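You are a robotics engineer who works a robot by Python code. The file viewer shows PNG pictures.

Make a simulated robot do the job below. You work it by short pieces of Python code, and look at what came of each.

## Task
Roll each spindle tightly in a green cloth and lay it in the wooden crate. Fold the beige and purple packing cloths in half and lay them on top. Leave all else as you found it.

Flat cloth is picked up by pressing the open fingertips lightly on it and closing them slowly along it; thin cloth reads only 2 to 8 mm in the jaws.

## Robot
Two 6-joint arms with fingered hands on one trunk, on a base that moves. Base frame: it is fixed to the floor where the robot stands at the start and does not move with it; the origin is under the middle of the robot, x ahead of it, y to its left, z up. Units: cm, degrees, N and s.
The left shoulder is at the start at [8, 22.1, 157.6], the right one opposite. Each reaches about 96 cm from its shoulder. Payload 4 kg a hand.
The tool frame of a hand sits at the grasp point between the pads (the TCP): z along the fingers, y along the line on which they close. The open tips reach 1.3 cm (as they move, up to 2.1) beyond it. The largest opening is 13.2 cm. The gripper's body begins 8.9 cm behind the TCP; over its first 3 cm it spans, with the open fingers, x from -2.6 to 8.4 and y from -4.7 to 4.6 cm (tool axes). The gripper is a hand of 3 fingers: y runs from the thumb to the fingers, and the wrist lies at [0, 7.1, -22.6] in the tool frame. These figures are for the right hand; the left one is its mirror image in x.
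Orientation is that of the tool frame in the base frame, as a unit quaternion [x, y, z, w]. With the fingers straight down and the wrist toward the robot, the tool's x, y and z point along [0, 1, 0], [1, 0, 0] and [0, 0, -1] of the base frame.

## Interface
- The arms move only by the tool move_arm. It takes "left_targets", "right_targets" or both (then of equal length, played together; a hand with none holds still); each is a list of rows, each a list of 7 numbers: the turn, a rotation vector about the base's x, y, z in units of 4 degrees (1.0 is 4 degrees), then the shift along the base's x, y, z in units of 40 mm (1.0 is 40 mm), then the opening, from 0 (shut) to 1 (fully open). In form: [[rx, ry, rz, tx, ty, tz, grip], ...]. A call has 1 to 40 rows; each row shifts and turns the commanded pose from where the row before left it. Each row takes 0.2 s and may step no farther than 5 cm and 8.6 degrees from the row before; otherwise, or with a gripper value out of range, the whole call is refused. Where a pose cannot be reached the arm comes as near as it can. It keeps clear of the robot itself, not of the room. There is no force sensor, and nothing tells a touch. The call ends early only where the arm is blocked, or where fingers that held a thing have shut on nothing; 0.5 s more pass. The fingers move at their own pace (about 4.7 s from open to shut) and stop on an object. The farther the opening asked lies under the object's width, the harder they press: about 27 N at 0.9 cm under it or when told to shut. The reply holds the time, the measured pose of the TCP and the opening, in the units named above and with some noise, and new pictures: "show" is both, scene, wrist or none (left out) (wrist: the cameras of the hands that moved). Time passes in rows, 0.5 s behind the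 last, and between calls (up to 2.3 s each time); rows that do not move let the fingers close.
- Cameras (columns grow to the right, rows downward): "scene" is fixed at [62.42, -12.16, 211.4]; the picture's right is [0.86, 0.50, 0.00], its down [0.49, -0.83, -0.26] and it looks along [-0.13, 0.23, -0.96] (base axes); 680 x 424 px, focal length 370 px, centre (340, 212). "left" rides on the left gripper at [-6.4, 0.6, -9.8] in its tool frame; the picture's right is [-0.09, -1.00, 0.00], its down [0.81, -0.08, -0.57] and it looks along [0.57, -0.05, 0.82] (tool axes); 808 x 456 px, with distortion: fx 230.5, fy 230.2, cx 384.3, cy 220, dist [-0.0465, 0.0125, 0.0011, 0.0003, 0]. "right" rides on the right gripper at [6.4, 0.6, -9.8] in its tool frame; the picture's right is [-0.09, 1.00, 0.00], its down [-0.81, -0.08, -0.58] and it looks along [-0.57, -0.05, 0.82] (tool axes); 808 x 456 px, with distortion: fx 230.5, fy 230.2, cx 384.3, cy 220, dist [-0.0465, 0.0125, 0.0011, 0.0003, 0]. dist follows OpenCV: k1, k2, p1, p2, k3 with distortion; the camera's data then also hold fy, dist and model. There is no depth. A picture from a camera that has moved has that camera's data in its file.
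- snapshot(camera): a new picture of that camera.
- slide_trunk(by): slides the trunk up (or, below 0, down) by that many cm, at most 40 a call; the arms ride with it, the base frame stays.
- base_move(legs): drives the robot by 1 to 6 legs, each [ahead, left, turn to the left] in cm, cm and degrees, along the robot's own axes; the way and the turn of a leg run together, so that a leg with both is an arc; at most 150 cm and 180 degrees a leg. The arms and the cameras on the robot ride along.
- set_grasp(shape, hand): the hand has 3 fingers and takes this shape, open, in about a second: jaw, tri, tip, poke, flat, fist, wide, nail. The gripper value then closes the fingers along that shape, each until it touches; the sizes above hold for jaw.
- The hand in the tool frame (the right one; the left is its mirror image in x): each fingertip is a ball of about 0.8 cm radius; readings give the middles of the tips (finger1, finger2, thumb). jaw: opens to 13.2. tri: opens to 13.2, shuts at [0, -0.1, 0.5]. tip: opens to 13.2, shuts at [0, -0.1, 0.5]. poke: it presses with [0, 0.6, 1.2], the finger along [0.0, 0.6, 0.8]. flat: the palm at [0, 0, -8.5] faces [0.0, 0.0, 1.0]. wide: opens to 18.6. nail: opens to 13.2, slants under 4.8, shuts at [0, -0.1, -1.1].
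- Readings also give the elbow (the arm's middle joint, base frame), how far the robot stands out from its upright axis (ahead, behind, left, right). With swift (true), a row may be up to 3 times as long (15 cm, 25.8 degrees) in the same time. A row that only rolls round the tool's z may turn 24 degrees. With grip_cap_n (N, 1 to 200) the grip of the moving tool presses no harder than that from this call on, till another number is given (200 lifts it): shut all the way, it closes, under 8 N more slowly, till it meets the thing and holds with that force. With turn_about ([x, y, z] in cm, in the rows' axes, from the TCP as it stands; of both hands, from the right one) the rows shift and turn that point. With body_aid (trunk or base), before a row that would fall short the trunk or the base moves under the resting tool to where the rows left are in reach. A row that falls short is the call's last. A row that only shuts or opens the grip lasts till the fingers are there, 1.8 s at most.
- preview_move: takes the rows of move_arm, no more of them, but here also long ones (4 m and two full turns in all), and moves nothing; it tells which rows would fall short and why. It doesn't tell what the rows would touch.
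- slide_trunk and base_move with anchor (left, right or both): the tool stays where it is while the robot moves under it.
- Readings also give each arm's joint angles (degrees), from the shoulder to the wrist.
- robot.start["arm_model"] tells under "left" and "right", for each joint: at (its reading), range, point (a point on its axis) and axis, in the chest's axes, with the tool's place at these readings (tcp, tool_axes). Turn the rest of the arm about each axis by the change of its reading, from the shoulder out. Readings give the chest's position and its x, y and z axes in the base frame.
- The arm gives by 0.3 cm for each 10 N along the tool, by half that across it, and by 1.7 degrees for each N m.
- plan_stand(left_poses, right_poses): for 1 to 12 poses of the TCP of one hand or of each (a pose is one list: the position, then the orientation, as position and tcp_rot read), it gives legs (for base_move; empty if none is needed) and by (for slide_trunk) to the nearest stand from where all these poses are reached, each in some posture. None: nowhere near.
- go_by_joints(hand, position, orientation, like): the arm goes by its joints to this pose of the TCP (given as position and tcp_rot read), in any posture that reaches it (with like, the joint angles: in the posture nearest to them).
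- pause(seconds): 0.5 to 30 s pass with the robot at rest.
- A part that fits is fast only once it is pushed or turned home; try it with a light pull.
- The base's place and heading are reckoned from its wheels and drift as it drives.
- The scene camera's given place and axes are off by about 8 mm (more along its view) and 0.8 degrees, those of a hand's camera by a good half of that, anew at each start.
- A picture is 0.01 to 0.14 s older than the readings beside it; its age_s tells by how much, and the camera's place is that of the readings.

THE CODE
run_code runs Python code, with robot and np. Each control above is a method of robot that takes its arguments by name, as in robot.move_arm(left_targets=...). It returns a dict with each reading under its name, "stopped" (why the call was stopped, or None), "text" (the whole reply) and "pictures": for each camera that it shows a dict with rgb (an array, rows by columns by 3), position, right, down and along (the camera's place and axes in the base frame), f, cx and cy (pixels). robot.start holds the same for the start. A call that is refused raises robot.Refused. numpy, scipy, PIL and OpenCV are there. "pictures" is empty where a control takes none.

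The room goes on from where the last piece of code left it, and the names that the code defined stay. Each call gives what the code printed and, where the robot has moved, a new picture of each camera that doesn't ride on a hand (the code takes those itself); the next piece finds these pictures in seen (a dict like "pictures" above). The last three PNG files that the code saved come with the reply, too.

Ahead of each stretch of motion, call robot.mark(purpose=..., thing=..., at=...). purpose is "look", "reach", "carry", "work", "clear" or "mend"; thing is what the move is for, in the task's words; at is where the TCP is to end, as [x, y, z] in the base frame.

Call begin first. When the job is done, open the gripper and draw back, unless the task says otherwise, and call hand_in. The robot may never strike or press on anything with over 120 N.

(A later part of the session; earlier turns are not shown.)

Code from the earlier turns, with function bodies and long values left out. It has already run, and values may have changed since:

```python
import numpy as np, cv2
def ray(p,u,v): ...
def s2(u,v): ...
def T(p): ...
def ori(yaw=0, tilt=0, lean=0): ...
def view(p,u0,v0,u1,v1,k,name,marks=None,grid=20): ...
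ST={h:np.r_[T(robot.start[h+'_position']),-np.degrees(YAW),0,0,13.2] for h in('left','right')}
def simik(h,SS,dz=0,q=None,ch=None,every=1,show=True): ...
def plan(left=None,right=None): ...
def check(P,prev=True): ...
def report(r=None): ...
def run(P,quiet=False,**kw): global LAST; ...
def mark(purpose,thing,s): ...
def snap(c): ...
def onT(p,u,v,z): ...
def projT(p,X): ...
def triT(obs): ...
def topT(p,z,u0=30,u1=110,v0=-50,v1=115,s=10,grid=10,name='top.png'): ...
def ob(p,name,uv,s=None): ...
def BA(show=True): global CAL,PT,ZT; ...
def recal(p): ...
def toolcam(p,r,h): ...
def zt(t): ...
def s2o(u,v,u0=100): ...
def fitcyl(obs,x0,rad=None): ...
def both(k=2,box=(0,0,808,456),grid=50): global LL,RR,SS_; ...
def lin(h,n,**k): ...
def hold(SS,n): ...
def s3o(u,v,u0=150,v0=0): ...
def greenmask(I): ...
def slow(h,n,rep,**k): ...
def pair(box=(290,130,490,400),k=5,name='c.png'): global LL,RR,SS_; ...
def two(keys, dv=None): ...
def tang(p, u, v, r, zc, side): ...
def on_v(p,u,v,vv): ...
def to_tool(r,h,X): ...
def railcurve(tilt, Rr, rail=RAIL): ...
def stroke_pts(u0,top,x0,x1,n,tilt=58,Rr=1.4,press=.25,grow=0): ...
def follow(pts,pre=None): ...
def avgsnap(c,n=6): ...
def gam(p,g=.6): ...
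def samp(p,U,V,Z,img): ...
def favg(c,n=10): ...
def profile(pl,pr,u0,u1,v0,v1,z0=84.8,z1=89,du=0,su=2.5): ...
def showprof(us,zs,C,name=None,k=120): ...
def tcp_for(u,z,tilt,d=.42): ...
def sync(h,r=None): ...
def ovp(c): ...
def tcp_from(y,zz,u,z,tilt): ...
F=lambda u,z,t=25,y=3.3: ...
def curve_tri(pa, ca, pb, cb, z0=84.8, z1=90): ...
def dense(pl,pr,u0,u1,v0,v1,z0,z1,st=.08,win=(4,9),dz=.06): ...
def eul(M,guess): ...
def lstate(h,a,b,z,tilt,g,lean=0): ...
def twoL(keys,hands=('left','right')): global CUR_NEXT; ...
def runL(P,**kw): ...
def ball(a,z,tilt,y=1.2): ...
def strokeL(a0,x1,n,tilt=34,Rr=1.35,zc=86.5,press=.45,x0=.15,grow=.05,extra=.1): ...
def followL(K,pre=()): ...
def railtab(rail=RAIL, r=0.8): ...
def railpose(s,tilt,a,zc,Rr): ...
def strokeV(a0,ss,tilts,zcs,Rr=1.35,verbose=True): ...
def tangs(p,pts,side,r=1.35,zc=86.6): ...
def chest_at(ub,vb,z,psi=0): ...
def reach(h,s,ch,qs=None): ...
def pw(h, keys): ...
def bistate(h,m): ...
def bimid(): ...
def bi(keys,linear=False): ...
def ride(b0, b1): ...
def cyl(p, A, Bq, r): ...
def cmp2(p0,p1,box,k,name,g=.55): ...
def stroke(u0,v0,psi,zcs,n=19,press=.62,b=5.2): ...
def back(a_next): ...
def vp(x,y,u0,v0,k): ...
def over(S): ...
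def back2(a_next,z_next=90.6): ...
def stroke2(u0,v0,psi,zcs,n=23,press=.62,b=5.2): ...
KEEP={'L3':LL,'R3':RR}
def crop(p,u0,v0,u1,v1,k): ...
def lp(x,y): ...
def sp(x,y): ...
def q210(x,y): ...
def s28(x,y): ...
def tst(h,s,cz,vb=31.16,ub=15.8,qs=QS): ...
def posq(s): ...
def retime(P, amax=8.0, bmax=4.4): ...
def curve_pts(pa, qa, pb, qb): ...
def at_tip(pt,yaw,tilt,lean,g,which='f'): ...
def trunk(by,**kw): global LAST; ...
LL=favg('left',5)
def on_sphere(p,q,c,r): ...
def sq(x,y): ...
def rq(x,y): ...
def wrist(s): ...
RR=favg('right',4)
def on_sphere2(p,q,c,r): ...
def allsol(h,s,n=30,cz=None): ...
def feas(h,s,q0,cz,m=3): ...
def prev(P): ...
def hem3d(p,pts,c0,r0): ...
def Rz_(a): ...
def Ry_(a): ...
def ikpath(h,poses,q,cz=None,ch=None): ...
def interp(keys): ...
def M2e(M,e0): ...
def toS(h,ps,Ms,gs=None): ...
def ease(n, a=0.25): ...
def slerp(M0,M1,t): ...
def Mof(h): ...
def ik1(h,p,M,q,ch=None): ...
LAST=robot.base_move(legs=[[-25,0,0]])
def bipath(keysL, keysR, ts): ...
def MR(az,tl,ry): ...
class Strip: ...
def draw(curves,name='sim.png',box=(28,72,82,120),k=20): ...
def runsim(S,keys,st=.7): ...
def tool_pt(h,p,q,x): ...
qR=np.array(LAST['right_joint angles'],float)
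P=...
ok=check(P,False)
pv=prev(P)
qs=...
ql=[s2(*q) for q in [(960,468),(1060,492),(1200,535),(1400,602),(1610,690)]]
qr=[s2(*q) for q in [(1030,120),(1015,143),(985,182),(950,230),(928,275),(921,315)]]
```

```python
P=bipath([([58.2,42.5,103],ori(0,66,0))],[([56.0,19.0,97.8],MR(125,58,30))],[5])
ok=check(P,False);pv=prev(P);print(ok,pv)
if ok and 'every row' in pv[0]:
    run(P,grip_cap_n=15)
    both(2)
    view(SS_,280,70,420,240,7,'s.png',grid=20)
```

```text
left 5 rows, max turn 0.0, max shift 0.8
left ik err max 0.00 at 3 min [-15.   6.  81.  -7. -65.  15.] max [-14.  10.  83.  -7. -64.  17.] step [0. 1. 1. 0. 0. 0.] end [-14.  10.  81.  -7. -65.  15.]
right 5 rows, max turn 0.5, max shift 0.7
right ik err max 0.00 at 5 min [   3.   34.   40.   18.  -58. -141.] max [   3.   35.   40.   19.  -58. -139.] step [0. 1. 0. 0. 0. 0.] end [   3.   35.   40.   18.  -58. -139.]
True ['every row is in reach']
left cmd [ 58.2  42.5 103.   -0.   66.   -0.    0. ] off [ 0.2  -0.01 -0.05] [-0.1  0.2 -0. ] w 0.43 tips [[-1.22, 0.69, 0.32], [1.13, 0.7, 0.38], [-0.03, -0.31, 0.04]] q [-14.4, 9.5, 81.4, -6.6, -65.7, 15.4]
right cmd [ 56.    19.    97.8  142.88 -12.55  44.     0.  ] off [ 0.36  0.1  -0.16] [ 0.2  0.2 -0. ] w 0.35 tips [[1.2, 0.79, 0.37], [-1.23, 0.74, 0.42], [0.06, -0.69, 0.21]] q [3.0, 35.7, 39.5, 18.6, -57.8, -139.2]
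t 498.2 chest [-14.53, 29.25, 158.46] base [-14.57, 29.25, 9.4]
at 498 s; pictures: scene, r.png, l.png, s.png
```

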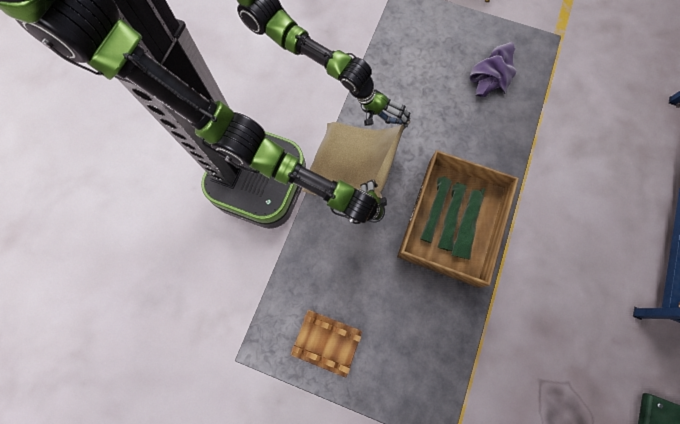

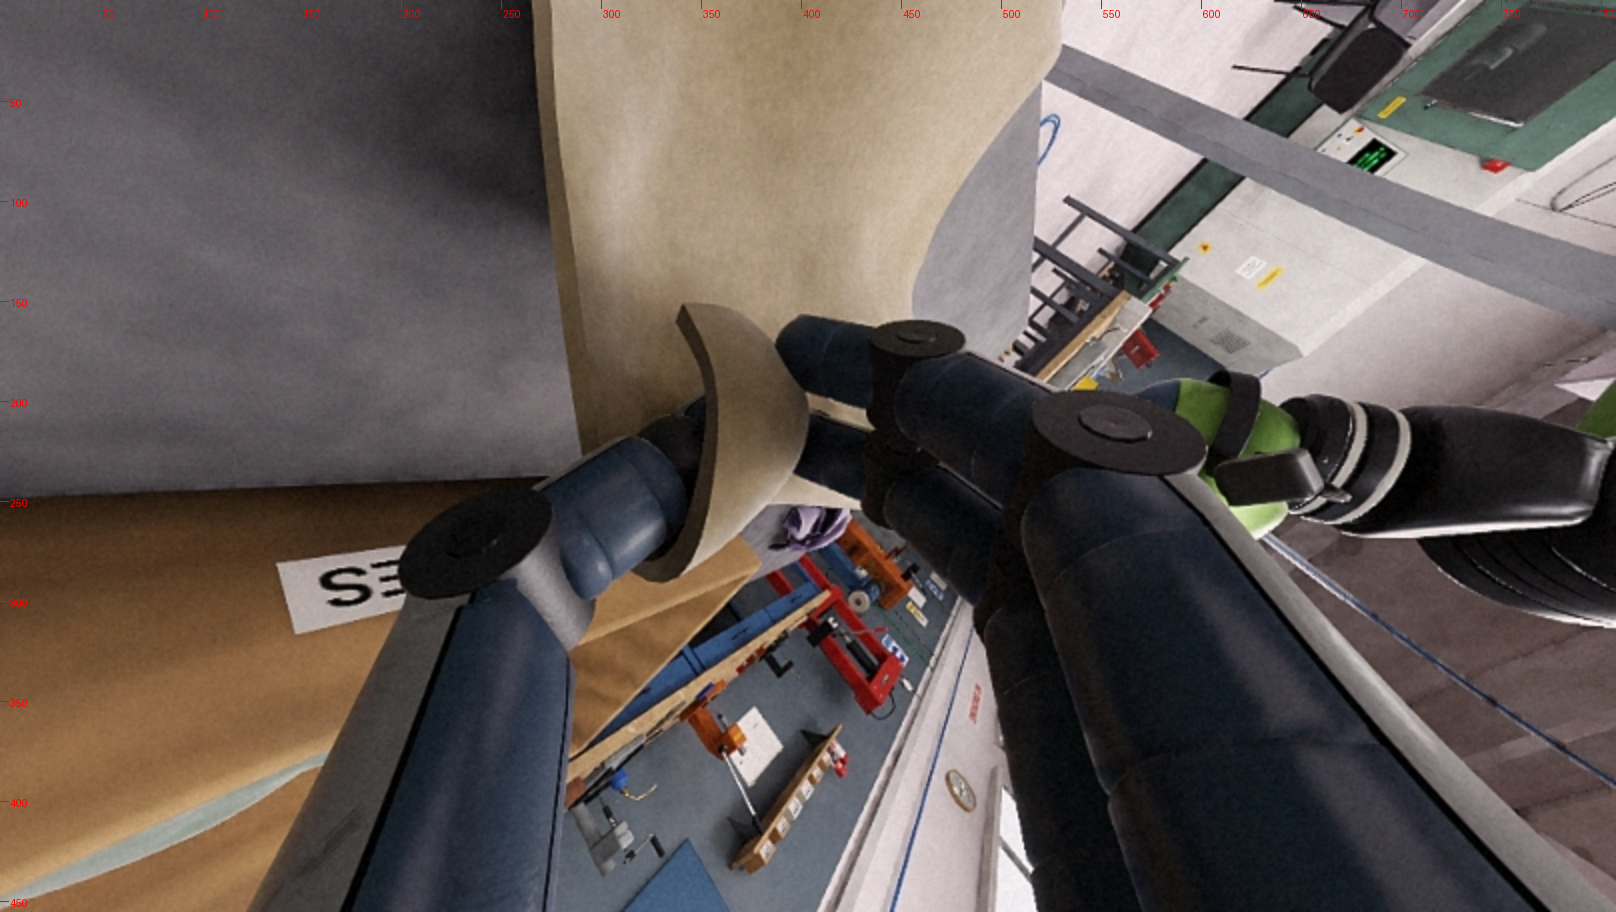

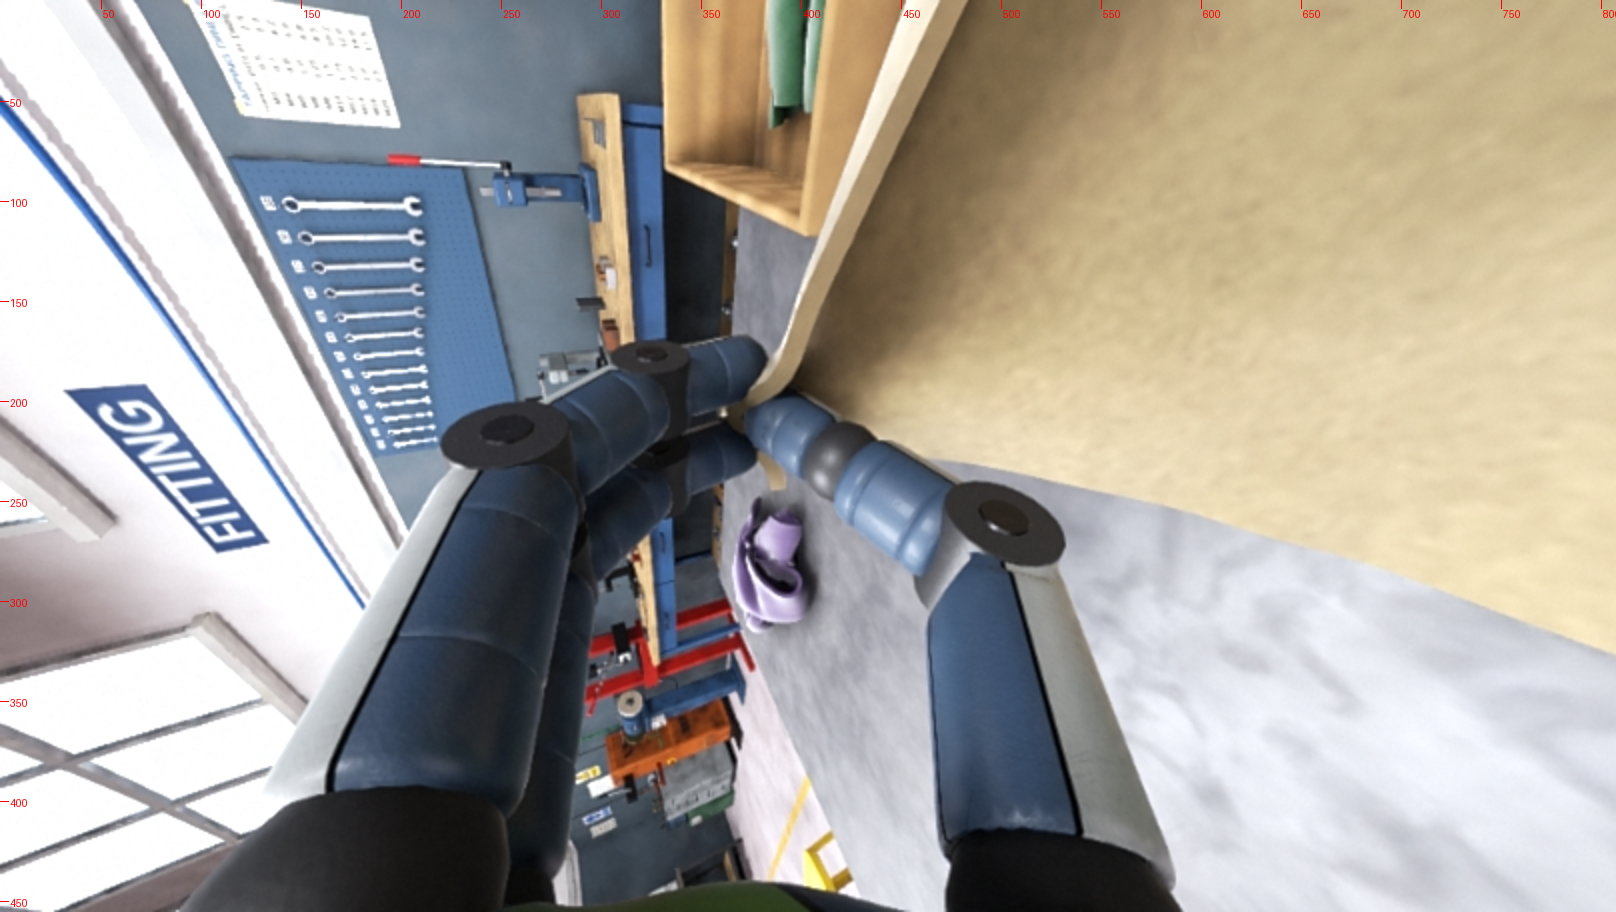

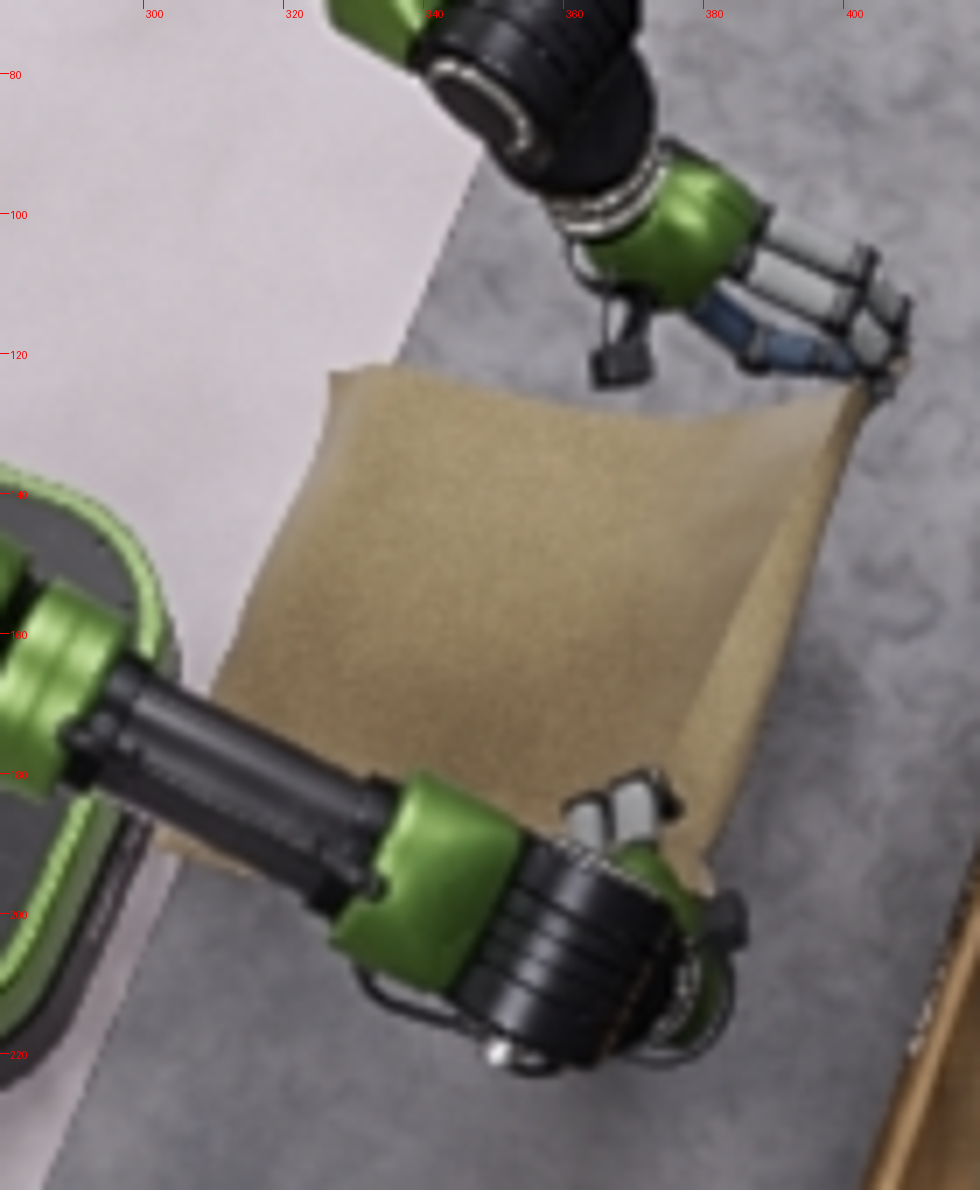

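```python
KEEP['S5']=(LL,RR,SS_)
Sa=favg('scene',8)
view(Sa,295,110,355,200,12,'s.png',grid=10)
for nm,q in (('BL',vp(330,372,280,70,7)),('BR',vp(153,843,280,70,7))):
    print(nm,[onT(SS_,*q,z).round(1).tolist() for z in (82,83,84,85,85.5)])
print([onT(SS_,*vp(x,y,280,70,7),85.5).round(1) for x,y in [(395,364),(500,390),(600,413),(185,860),(245,877)]])
print('edge',[onT(SS_,*vp(x,y,280,70,7),85).round(1) for x,y in [(400,345),(178,870)]])
```

```text
BL [[30.5, 42.9, 82.0], [30.7, 42.4, 83.0], [30.9, 41.9, 84.0], [31.2, 41.4, 85.0], [31.3, 41.1, 85.5]]
BR [[32.0, 14.0, 82.0], [32.2, 13.8, 83.0], [32.4, 13.5, 84.0], [32.6, 13.2, 85.0], [32.7, 13.1, 85.5]]
[array([34.4, 42.9, 85.5]), array([40.2, 43.5, 85.5]), array([45.7, 44.1, 85.5]), array([34.6, 12.8, 85.5]), array([37.8, 13.1, 85.5])]
edge [array([34.1, 44.3, 85. ]), array([34.4, 12.4, 85. ])]
at 499 s; pictures: s.png
```

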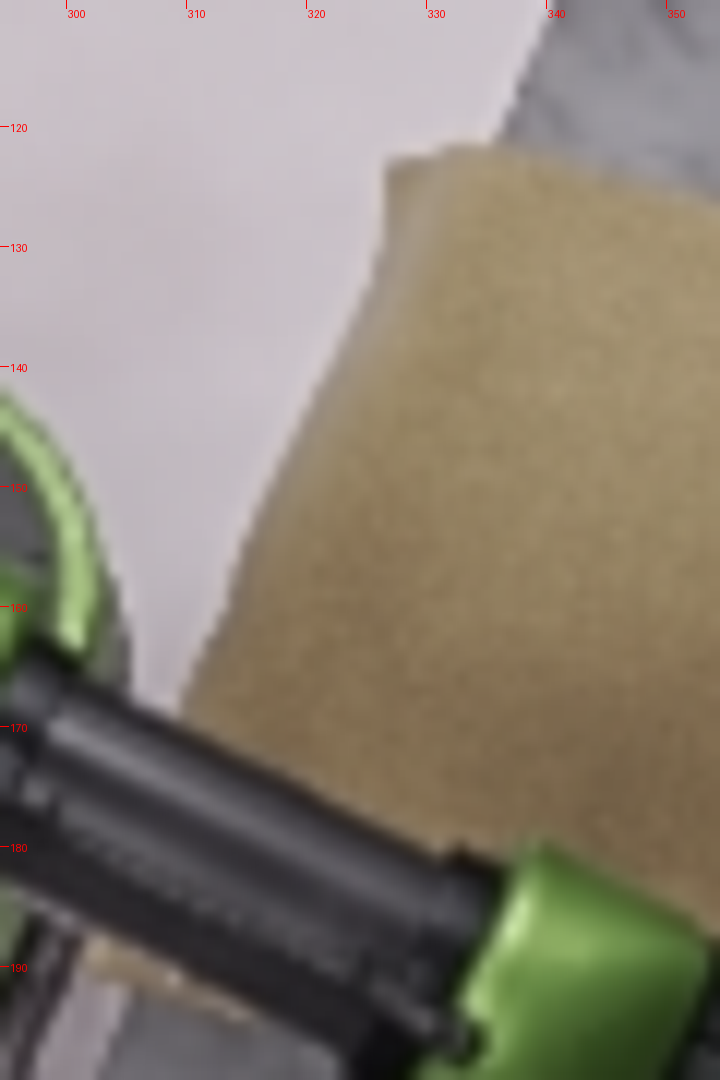

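```python
P0=bipath([([59.6,42.5,103],ori(0,66,0))],[([55.6,19.2,97.6],MR(125,58,30))],[2])
keep={h:ST[h].copy() for h in ST}
for h in ST: ST[h]=P0[h][-1].copy()
P1=bipath([([50,42,104],ori(0,68,0)),([41,41,98.3],ori(0,70,0)),([33.3,40.2,90],ori(0,72,0))],
          [([49.5,18.2,99.8],MR(128,58,20)),([42.5,16.9,96],MR(135,55,8)),([36.2,16.0,90],MR(143,50,0))],[6,12,19])
for h in ST: ST[h]=keep[h]
P={h:np.vstack([P0[h],P0[h][-1:],P1[h][1:]]) for h in ST}
print(np.linalg.norm(P['left'][:,:3]-P['right'][:,:3],axis=1).round(1))
ok=check(P,False);pv=prev(P);print(ok,pv)
if ok and 'every row' in pv[0]:
    mark('work','beige packing cloth: fold it in half',P['left'][-1])
    run(P,grip_cap_n=15)
    both(2)
    view(SS_,260,70,400,240,7,'s.png',grid=20)
```

```text
[24.2 24.2 24.2 24.2 24.2 24.2 24.1 24.1 24.1 24.1 24.2 24.2 24.3 24.2 24.3 24.3 24.3 24.3 24.3 24.3 24.4 24.4 24.4]
left 22 rows, max turn 0.4, max shift 2.3
left ik err max 0.00 at 2 min [-39. -19.  78. -29. -67.  15.] max [-14.  12.  99.  -7. -42.  56.] step [2. 3. 4. 2. 3. 4.] end [-39. -18.  83. -29. -42.  56.]
right 22 rows, max turn 2.4, max shift 1.7
right ik err max 0.00 at 20 min [   1.   22.   40.    6.  -82. -146.] max [   3.   35.   57.   18.  -58. -136.] step [0. 1. 3. 1. 4. 1.] end [   1.   22.   48.    6.  -78. -146.]
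True ['every row is in reach']
left cmd [33.3 40.2 90.  -0.  72.  -0.   0. ] off [ 0.12 -0.04 -0.01] [ 0.3  0.2 -0.2] w 0.43 tips [[-1.22, 0.69, 0.32], [1.13, 0.7, 0.38], [-0.03, -0.31, 0.04]] q [-38.9, -18.5, 83.4, -29.2, -42.8, 56.2]
right cmd [ 36.2   16.    90.   154.16 -43.58  27.45   0.  ] off [ 0.25  0.1  -0.06] [-0.1  0.  -0.2] w 0.35 tips [[1.2, 0.79, 0.37], [-1.23, 0.74, 0.42], [0.06, -0.69, 0.21]] q [1.1, 22.5, 47.3, 6.0, -78.0, -145.3]
t 504.3 chest [-14.75, 29.24, 158.46] base [-14.57, 29.25, 9.4]
at 504 s; pictures: scene, r.png, l.png, s.png
```

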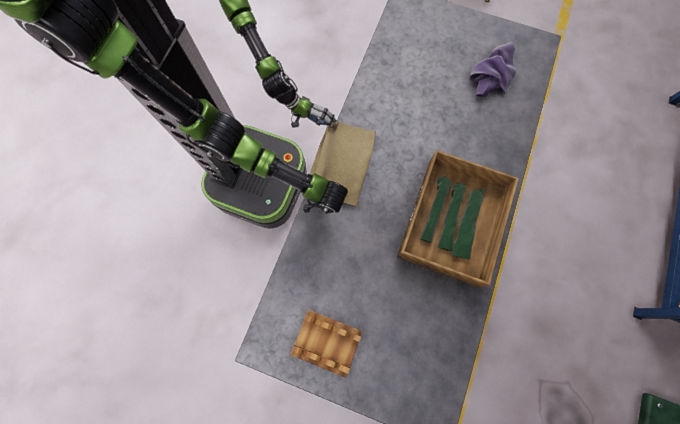

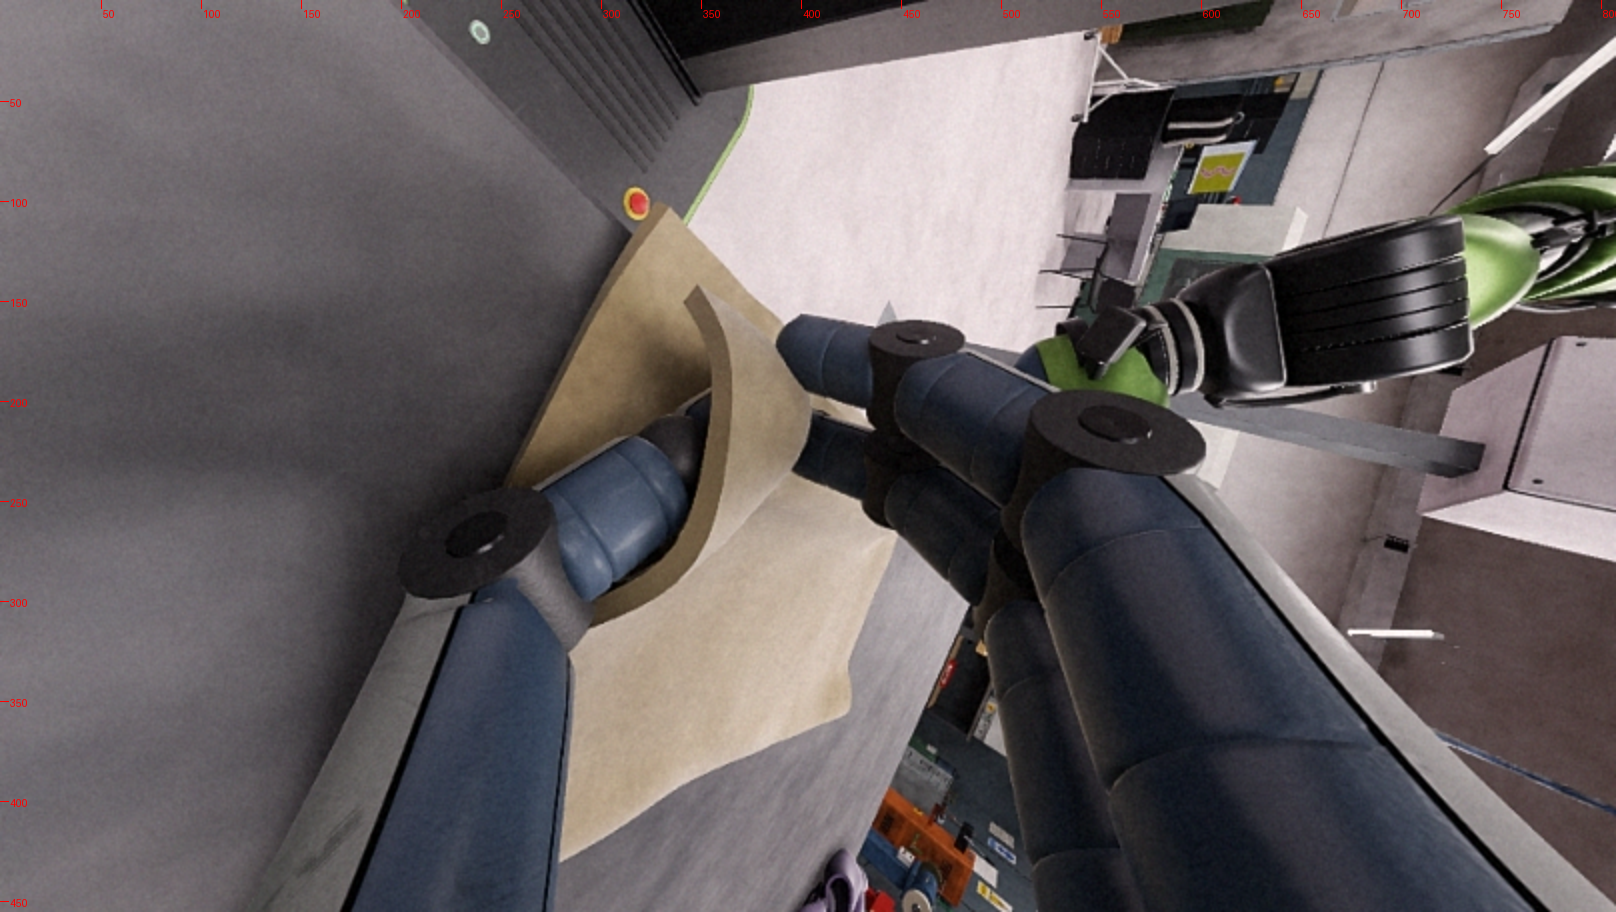

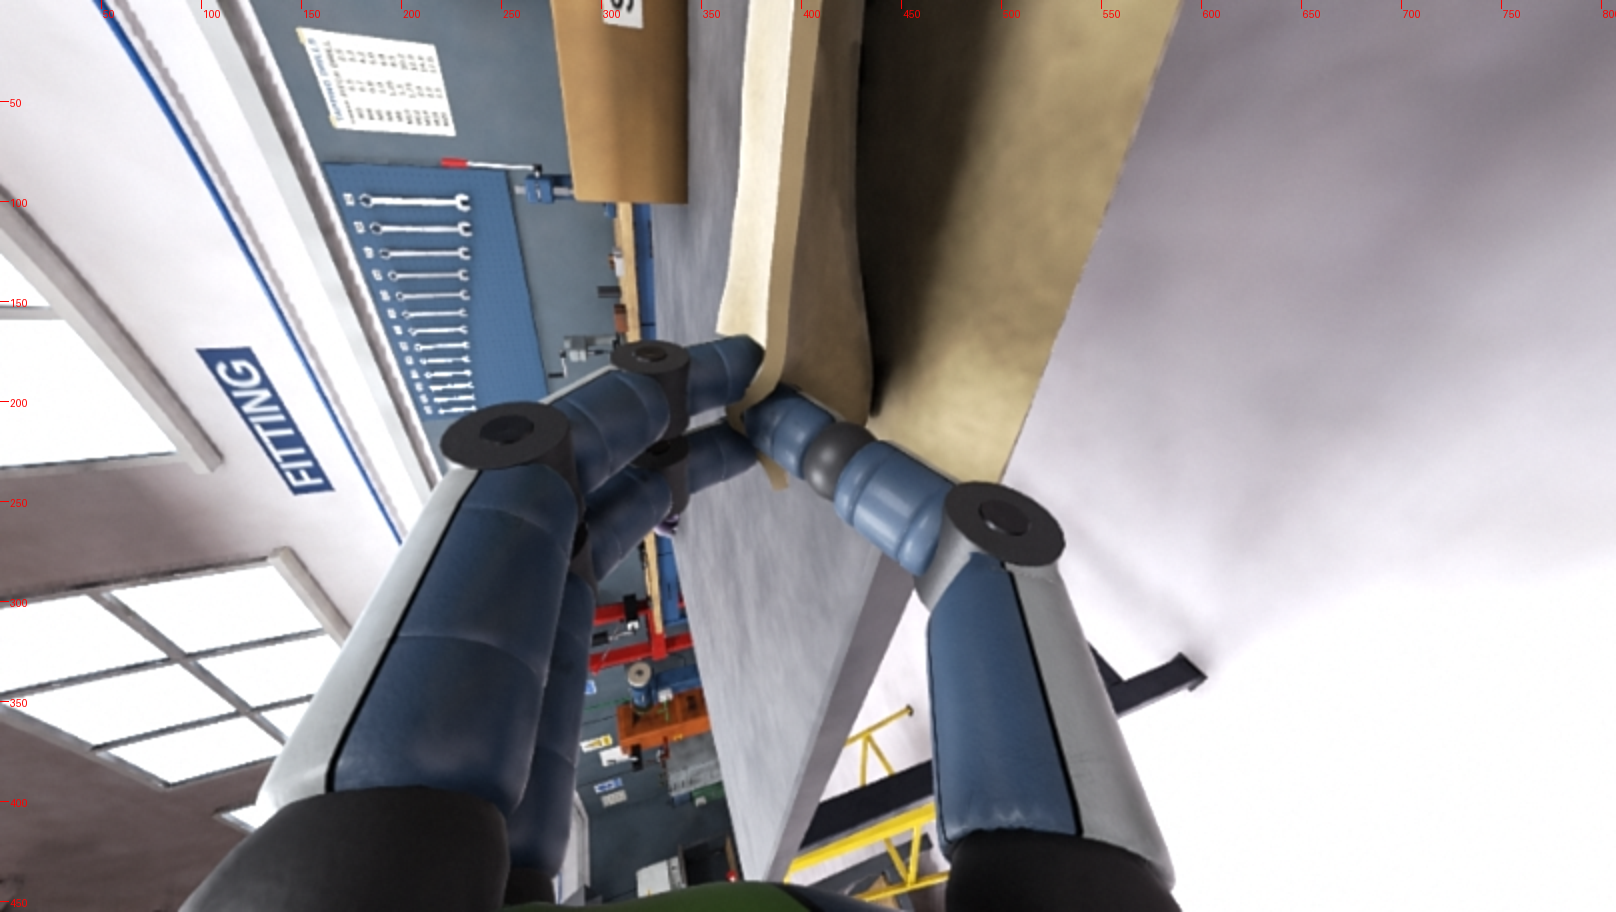

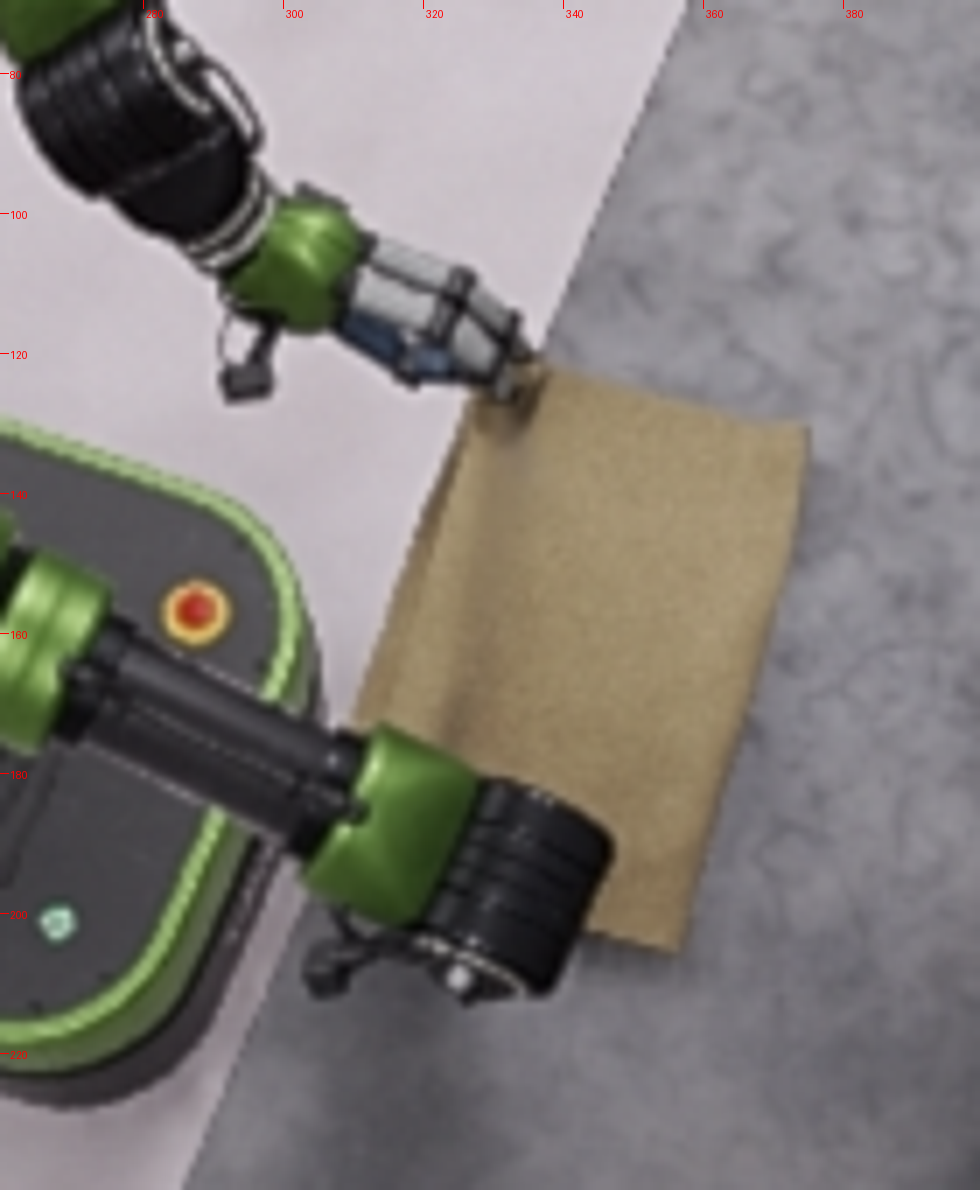

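```python
KEEP['F1']=(LL,RR,SS_)
print('BR',[onT(RR,*s2(667,205),z).round(2) for z in (85.5,85.2)],'side hem',[onT(RR,*s2(*q),85.55).round(2) for q in [(600,312),(520,470)]],'near hem',onT(RR,*s2(780,325),85.2).round(2))
print('table edge R',[onT(RR,*s2(*q),85).round(2) for q in [(403,5),(630,232)]])
print('C1 in tool',[tool_pt('right',RR,s2(692,294),x) for x in (1.5,2,2.5)])
print('L lower hem',[[onT(LL,*s2(*q),z).round(1).tolist() for q in [(1178,0),(1080,285),(1003,482)]] for z in (85,84.5,84)])
print('L table edge',[onT(LL,*s2(*q),85).round(2) for q in [(880,560),(775,875)]])
print('C0 in tool',[tool_pt('left',LL,s2(780,488),x) for x in (2,2.5,3)],'hem',[tool_pt('left',LL,s2(*q),x) for q,x in [((775,350),-1.5),((800,0),-7)]])
print('fold',[onT(SS_,*vp(x,y,260,70,7),86.5).round(1) for x,y in [(807,427),(680,953),(760,690)]],'top left hem',[onT(SS_,*vp(x,y,260,70,7),86.1).round(1) for x,y in [(600,380),(730,420)]],'right',onT(SS_,*vp(590,935,260,70,7),86.1).round(1))
```

```text
BR [array([33.2 , 13.91, 85.5 ]), array([33.04, 14.08, 85.2 ])] side hem [array([36.34, 13.82, 85.55]), array([40.35, 14.08, 85.55])] near hem [32.64 20.14 85.2 ]
table edge R [array([34.23,  8.65, 85.  ]), array([34.18, 13.74, 85.  ])]
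C1 in tool [array([ 1.5 , -2.37,  3.78]), array([ 2.  , -2.05,  2.1 ]), array([ 2.5 , -1.73,  0.42])]
L lower hem [[[31.0, 31.8, 85.0], [30.5, 35.8, 85.0], [30.1, 40.2, 85.0]], [[31.4, 31.7, 84.5], [30.8, 35.9, 84.5], [30.5, 40.6, 84.5]], [[31.8, 31.6, 84.0], [31.2, 36.0, 84.0], [30.8, 41.0, 84.0]]]
L table edge [array([33.06, 46.29, 85.  ]), array([32.22, 86.06, 85.  ])]
C0 in tool [array([ 2.  , -0.84, -0.09]), array([ 2.5 , -0.91,  0.49]), array([ 3.  , -0.98,  1.08])] hem [array([-1.5 , -0.35,  1.08]), array([-7.  ,  0.13, -5.12])]
fold [array([49.4, 44.2, 86.5]), array([53.3, 14.5, 86.5]), array([52.2, 29.2, 86.5])] top left hem [array([38.1, 42.9, 86.1]), array([45.4, 43.3, 86.1])] right [48.7 13.9 86.1]
at 504 s; pictures: none, as the robot has not moved
```

```python
view(LL,370,200,520,456,4,'l.png',grid=20)
P0=bipath([([31.2,40.25,87.5],ori(0,72,0))],[([35.6,15.9,88.7],MR(143,50,0))],[4])
keep={h:ST[h].copy() for h in ST}
for h in ST:
    s=P0[h][-1].copy();rows=[]
    for g in (.8,1.4,2.0):
        s=s.copy();s[6]=g;s[2]+=.18;rows.append(s)
    P0[h]=np.vstack([P0[h]]+rows);ST[h]=P0[h][-1].copy()
P1=bipath([([28.3,40.2,88.2],ori(0,72,0),2.4),([27,40,88],ori(0,71,0),3.2),([27,39.6,86.5],ori(0,70,0),4),([27.5,39.3,85.3],ori(0,70,0),4.5)],
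          [([36.6,11.9,89.4],MR(143,50,0),2.2),([33.5,11,91],MR(110,48,0),3),([28.5,15,89.5],MR(45,52,0),4),([28.5,19.5,85.5],ori(0,68,0),4.5)],[4,10,19,27])
for h in ST: ST[h]=keep[h]
P={h:np.vstack([P0[h],P1[h][1:]]) for h in ST}
ok=check(P,False);pv=prev(P);print(ok,pv)
```

```text
left 34 rows, max turn 0.2, max shift 1.1
left ik err max 0.00 at 9 min [-52. -22.  75. -35. -45.  56.] max [-39. -18.  83. -29. -40.  75.] step [2. 1. 2. 2. 1. 3.] end [-51. -19.  75. -35. -42.  75.]
right 34 rows, max turn 8.1, max shift 1.2
right ik err max 0.00 at 28 min [ -39.  -26.   42.  -29.  -83. -150.] max [ 17.  25.  95.  11. -37.  59.] step [ 9.  4.  6. 10.  6. 22.] end [-39. -22.  79. -29. -39.  59.]
True ['every row is in reach']
at 504 s; pictures: scene, l.png
```

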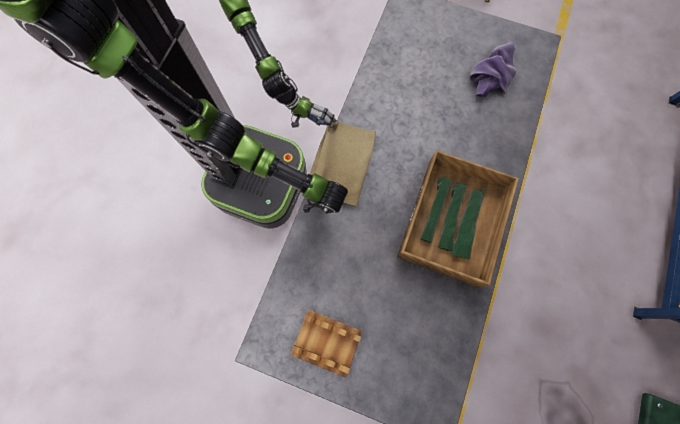

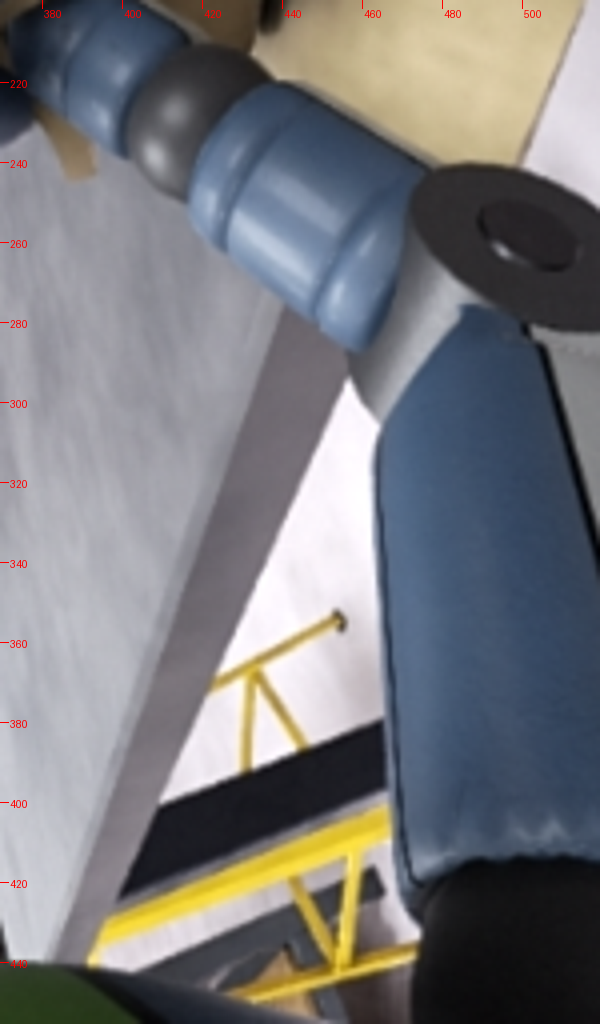

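```python
keep={h:ST[h].copy() for h in ST}
for h in ST: ST[h]=P0[h][-1].copy()
P1=bipath([([28.3,40.2,88.2],ori(0,72,0),2.4),([27,40,88],ori(0,71,0),3.2),([27,39.6,86.5],ori(0,70,0),4),([27.5,39.3,85.3],ori(0,70,0),4.5)],
          [([36.6,11.9,89.4],MR(143,50,0),2.2),([33.5,11,91],MR(110,48,0),3),([28,15,89.5],MR(45,52,0),4),([26.5,20,85.8],ori(0,68,0),4.5)],[4,10,19,27])
for h in ST: ST[h]=keep[h]
ok=check({h:np.vstack([P0[h],P1[h][1:]]) for h in ST},False);print(ok)
mark('work','beige packing cloth: lay corner on corner',P0['left'][-1])
run({h:P0[h][:5] for h in ST},quiet=True,grip_cap_n=15)
pair((250,100,550,300),3,'c0.png')
mark('reach','folded beige packing cloth, both layers at the corners',P1['left'][-1])
run({h:np.vstack([P0[h][4:],P1[h][1:]]) for h in ST})
both(2)
view(SS_,260,70,400,240,7,'s.png',grid=20)
```

```text
left 34 rows, max turn 0.2, max shift 1.1
left ik err max 0.00 at 9 min [-52. -22.  75. -35. -45.  56.] max [-39. -18.  83. -29. -40.  75.] step [2. 1. 2. 2. 1. 3.] end [-51. -19.  75. -35. -42.  75.]
right 34 rows, max turn 8.1, max shift 1.2
right ik err max 0.00 at 28 min [ -46.  -29.   42.  -31.  -83. -150.] max [ 17.  25.  96.  11. -38.  66.] step [11.  4.  6. 11.  7. 25.] end [-46. -23.  81. -31. -41.  66.]
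True
left cmd [27.5 39.3 85.3 -0.  70.  -0.   4.5] off [ 0.12 -0.   -0.01] [-0.1  0.3 -0.1] w 4.21 tips [[-1.21, 3.08, 0.63], [1.1, 3.02, 0.59], [0.02, -3.06, 0.53]] q [-51.2, -18.8, 75.4, -34.7, -42.2, 73.8]
right cmd [26.5 20.  85.8  0.  68.   0.   4.5] off [0.17 0.12 0.05] [-0. -0.  0.] w 4.37 tips [[1.21, 2.98, 0.5], [-1.16, 3.04, 0.56], [0.09, -3.29, 0.46]] q [-45.8, -23.5, 80.7, -30.9, -41.3, 66.7]
t 512.2 chest [-14.94, 29.21, 158.46] base [-14.57, 29.25, 9.4]
at 512 s; pictures: scene, r.png, l.png, s.png
```

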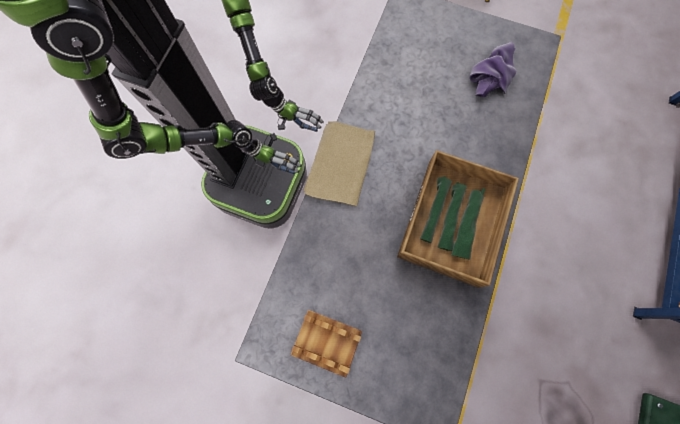

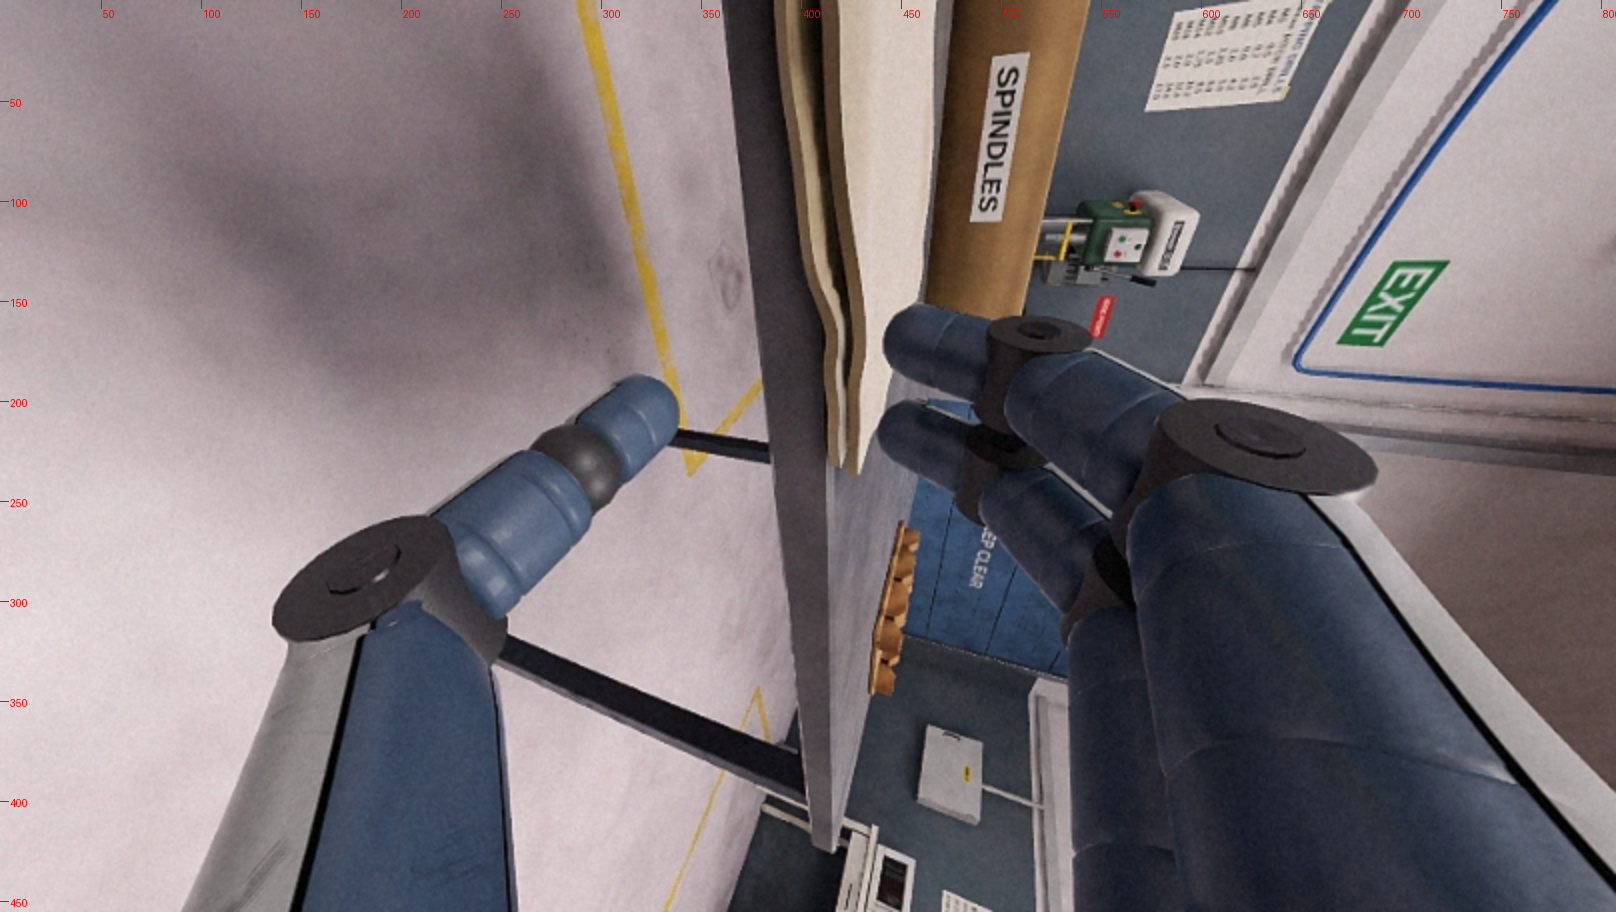

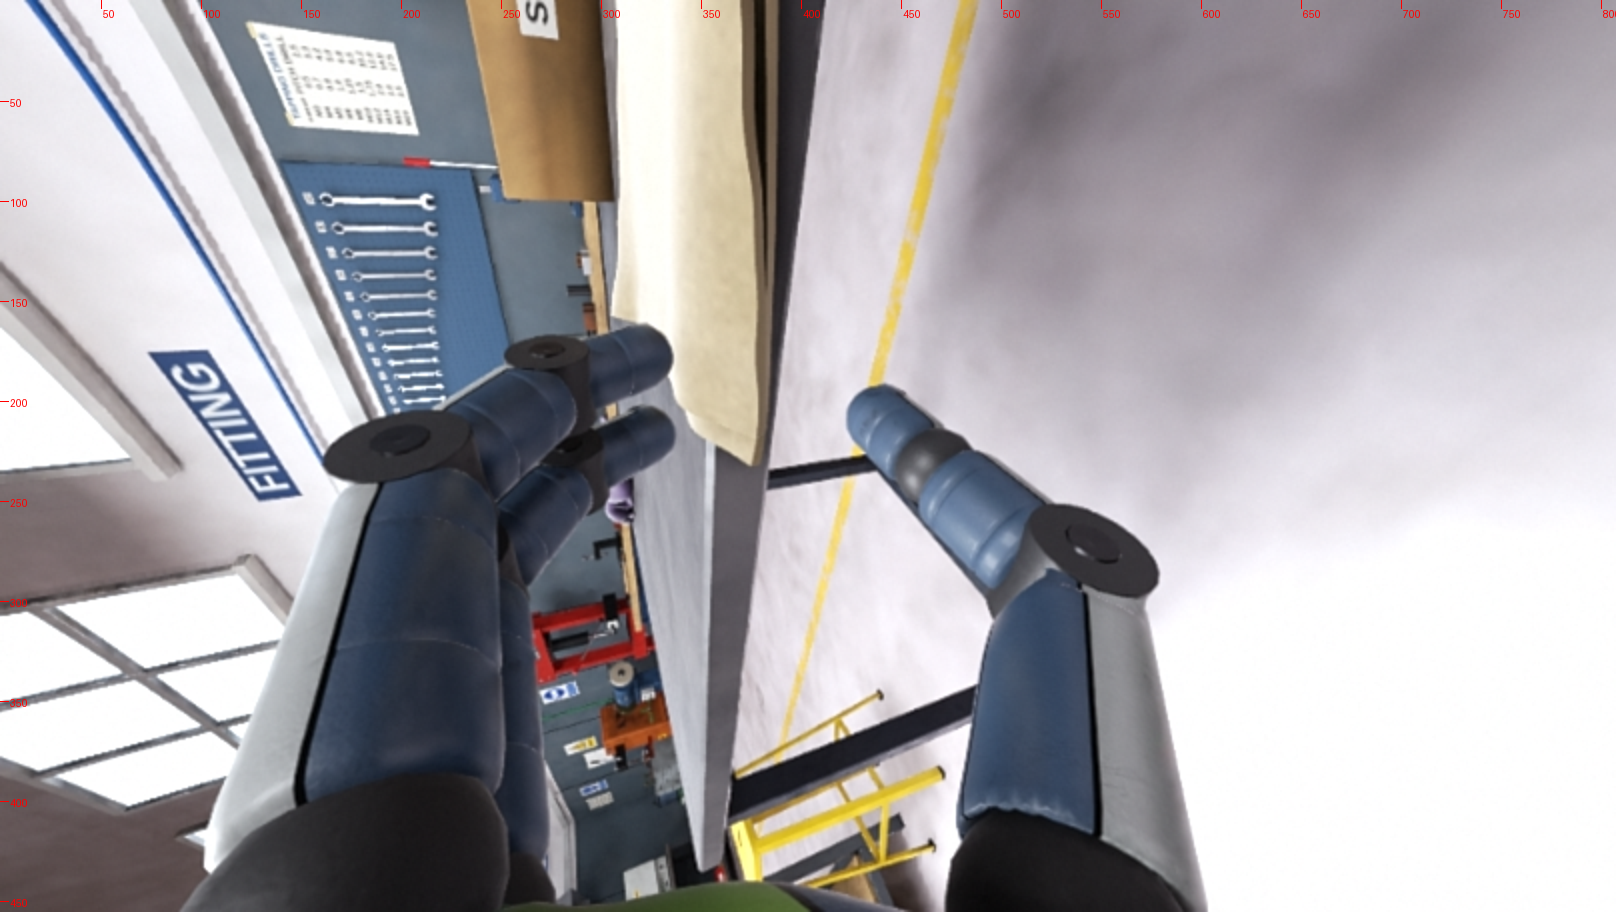

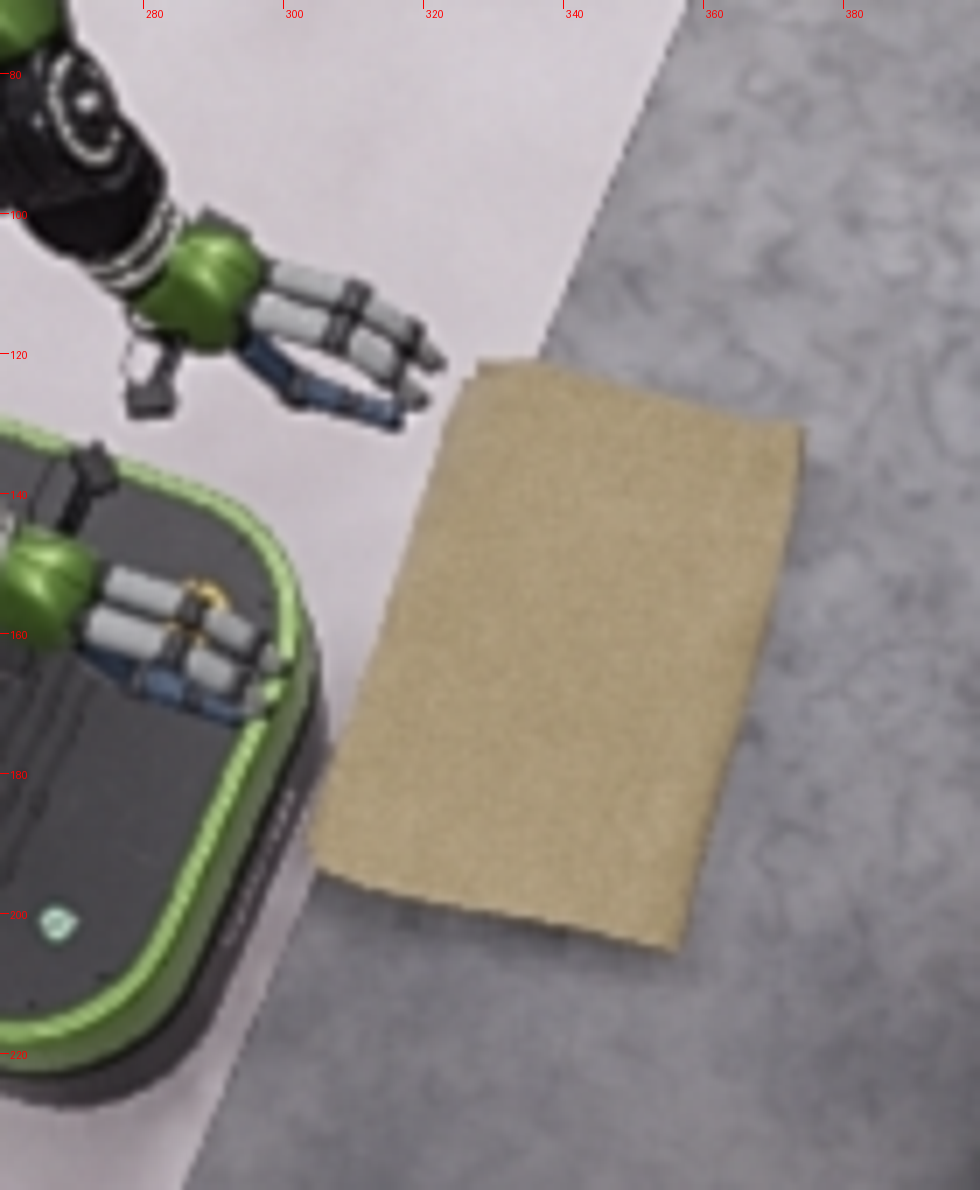

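```python
KEEP['F2']=(LL,RR,SS_)
view(LL,320,100,420,260,6,'l.png',grid=20)
print(triT([(LL,*s2(757,463)),(SS_,*vp(478,364,260,70,7))]))
qs=[vp(x,y,260,70,7) for x,y in [(466,378),(445,430),(420,505),(392,600),(360,690),(330,770),(306,850)]]
curve_pts(LL,[s2(*q) for q in [(766,420),(768,340),(765,250),(760,150),(752,30)]],SS_,qs)
print('right')
curve_pts(RR,[s2(*q) for q in [(840,465),(835,380),(822,290),(800,180),(785,30)]],SS_,qs)
print('side face top edge',[onT(LL,*s2(*q),84.4).round(2) for q in [(716,460),(712,700)]],[onT(RR,*s2(*q),84.4).round(2) for q in [(827,480),(829,700)]])
```

```text
(array([30.9 , 42.99, 83.64]), [0.31, 0.31])
[382.8 209.8] (array([30.78, 41.44, 83.62]), [0.02, 0.02]) 0.1
[383.8 169.8] (array([30.9 , 38.58, 83.79]), [0.0, 0.0]) 0.9
[382.2 124.8] (array([31.15, 35.98, 84.04]), [0.03, 0.03]) 1.5
[379.8  74.8] (array([31.41, 33.63, 84.32]), [0.01, 0.01]) 2.0
[375.8  14.8] (array([31.74, 31.3 , 84.63]), [0.02, 0.02]) 2.4
right
[419.8 232.2] (array([33.41, 13.42, 85.35]), [0.02, 0.02]) 5.9
[417.2 189.8] (array([32.91, 17.6 , 85.28]), [0.02, 0.02]) 5.0
[410.8 144.8] (array([32.69, 20.82, 84.93]), [0.0, 0.0]) 4.3
[399.8  89.8] (array([32.4 , 23.95, 84.46]), [0.02, 0.02]) 3.7
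[392.2  14.8] (array([32.16, 27.11, 84.32]), [0.03, 0.03]) 3.1
side face top edge [array([33.85, 45.29, 84.4 ]), array([32.73, 64.29, 84.4 ])] [array([34.71, 11.3 , 84.4 ]), array([34.58, -9.87, 84.4 ])]
at 512 s; pictures: l.png
```

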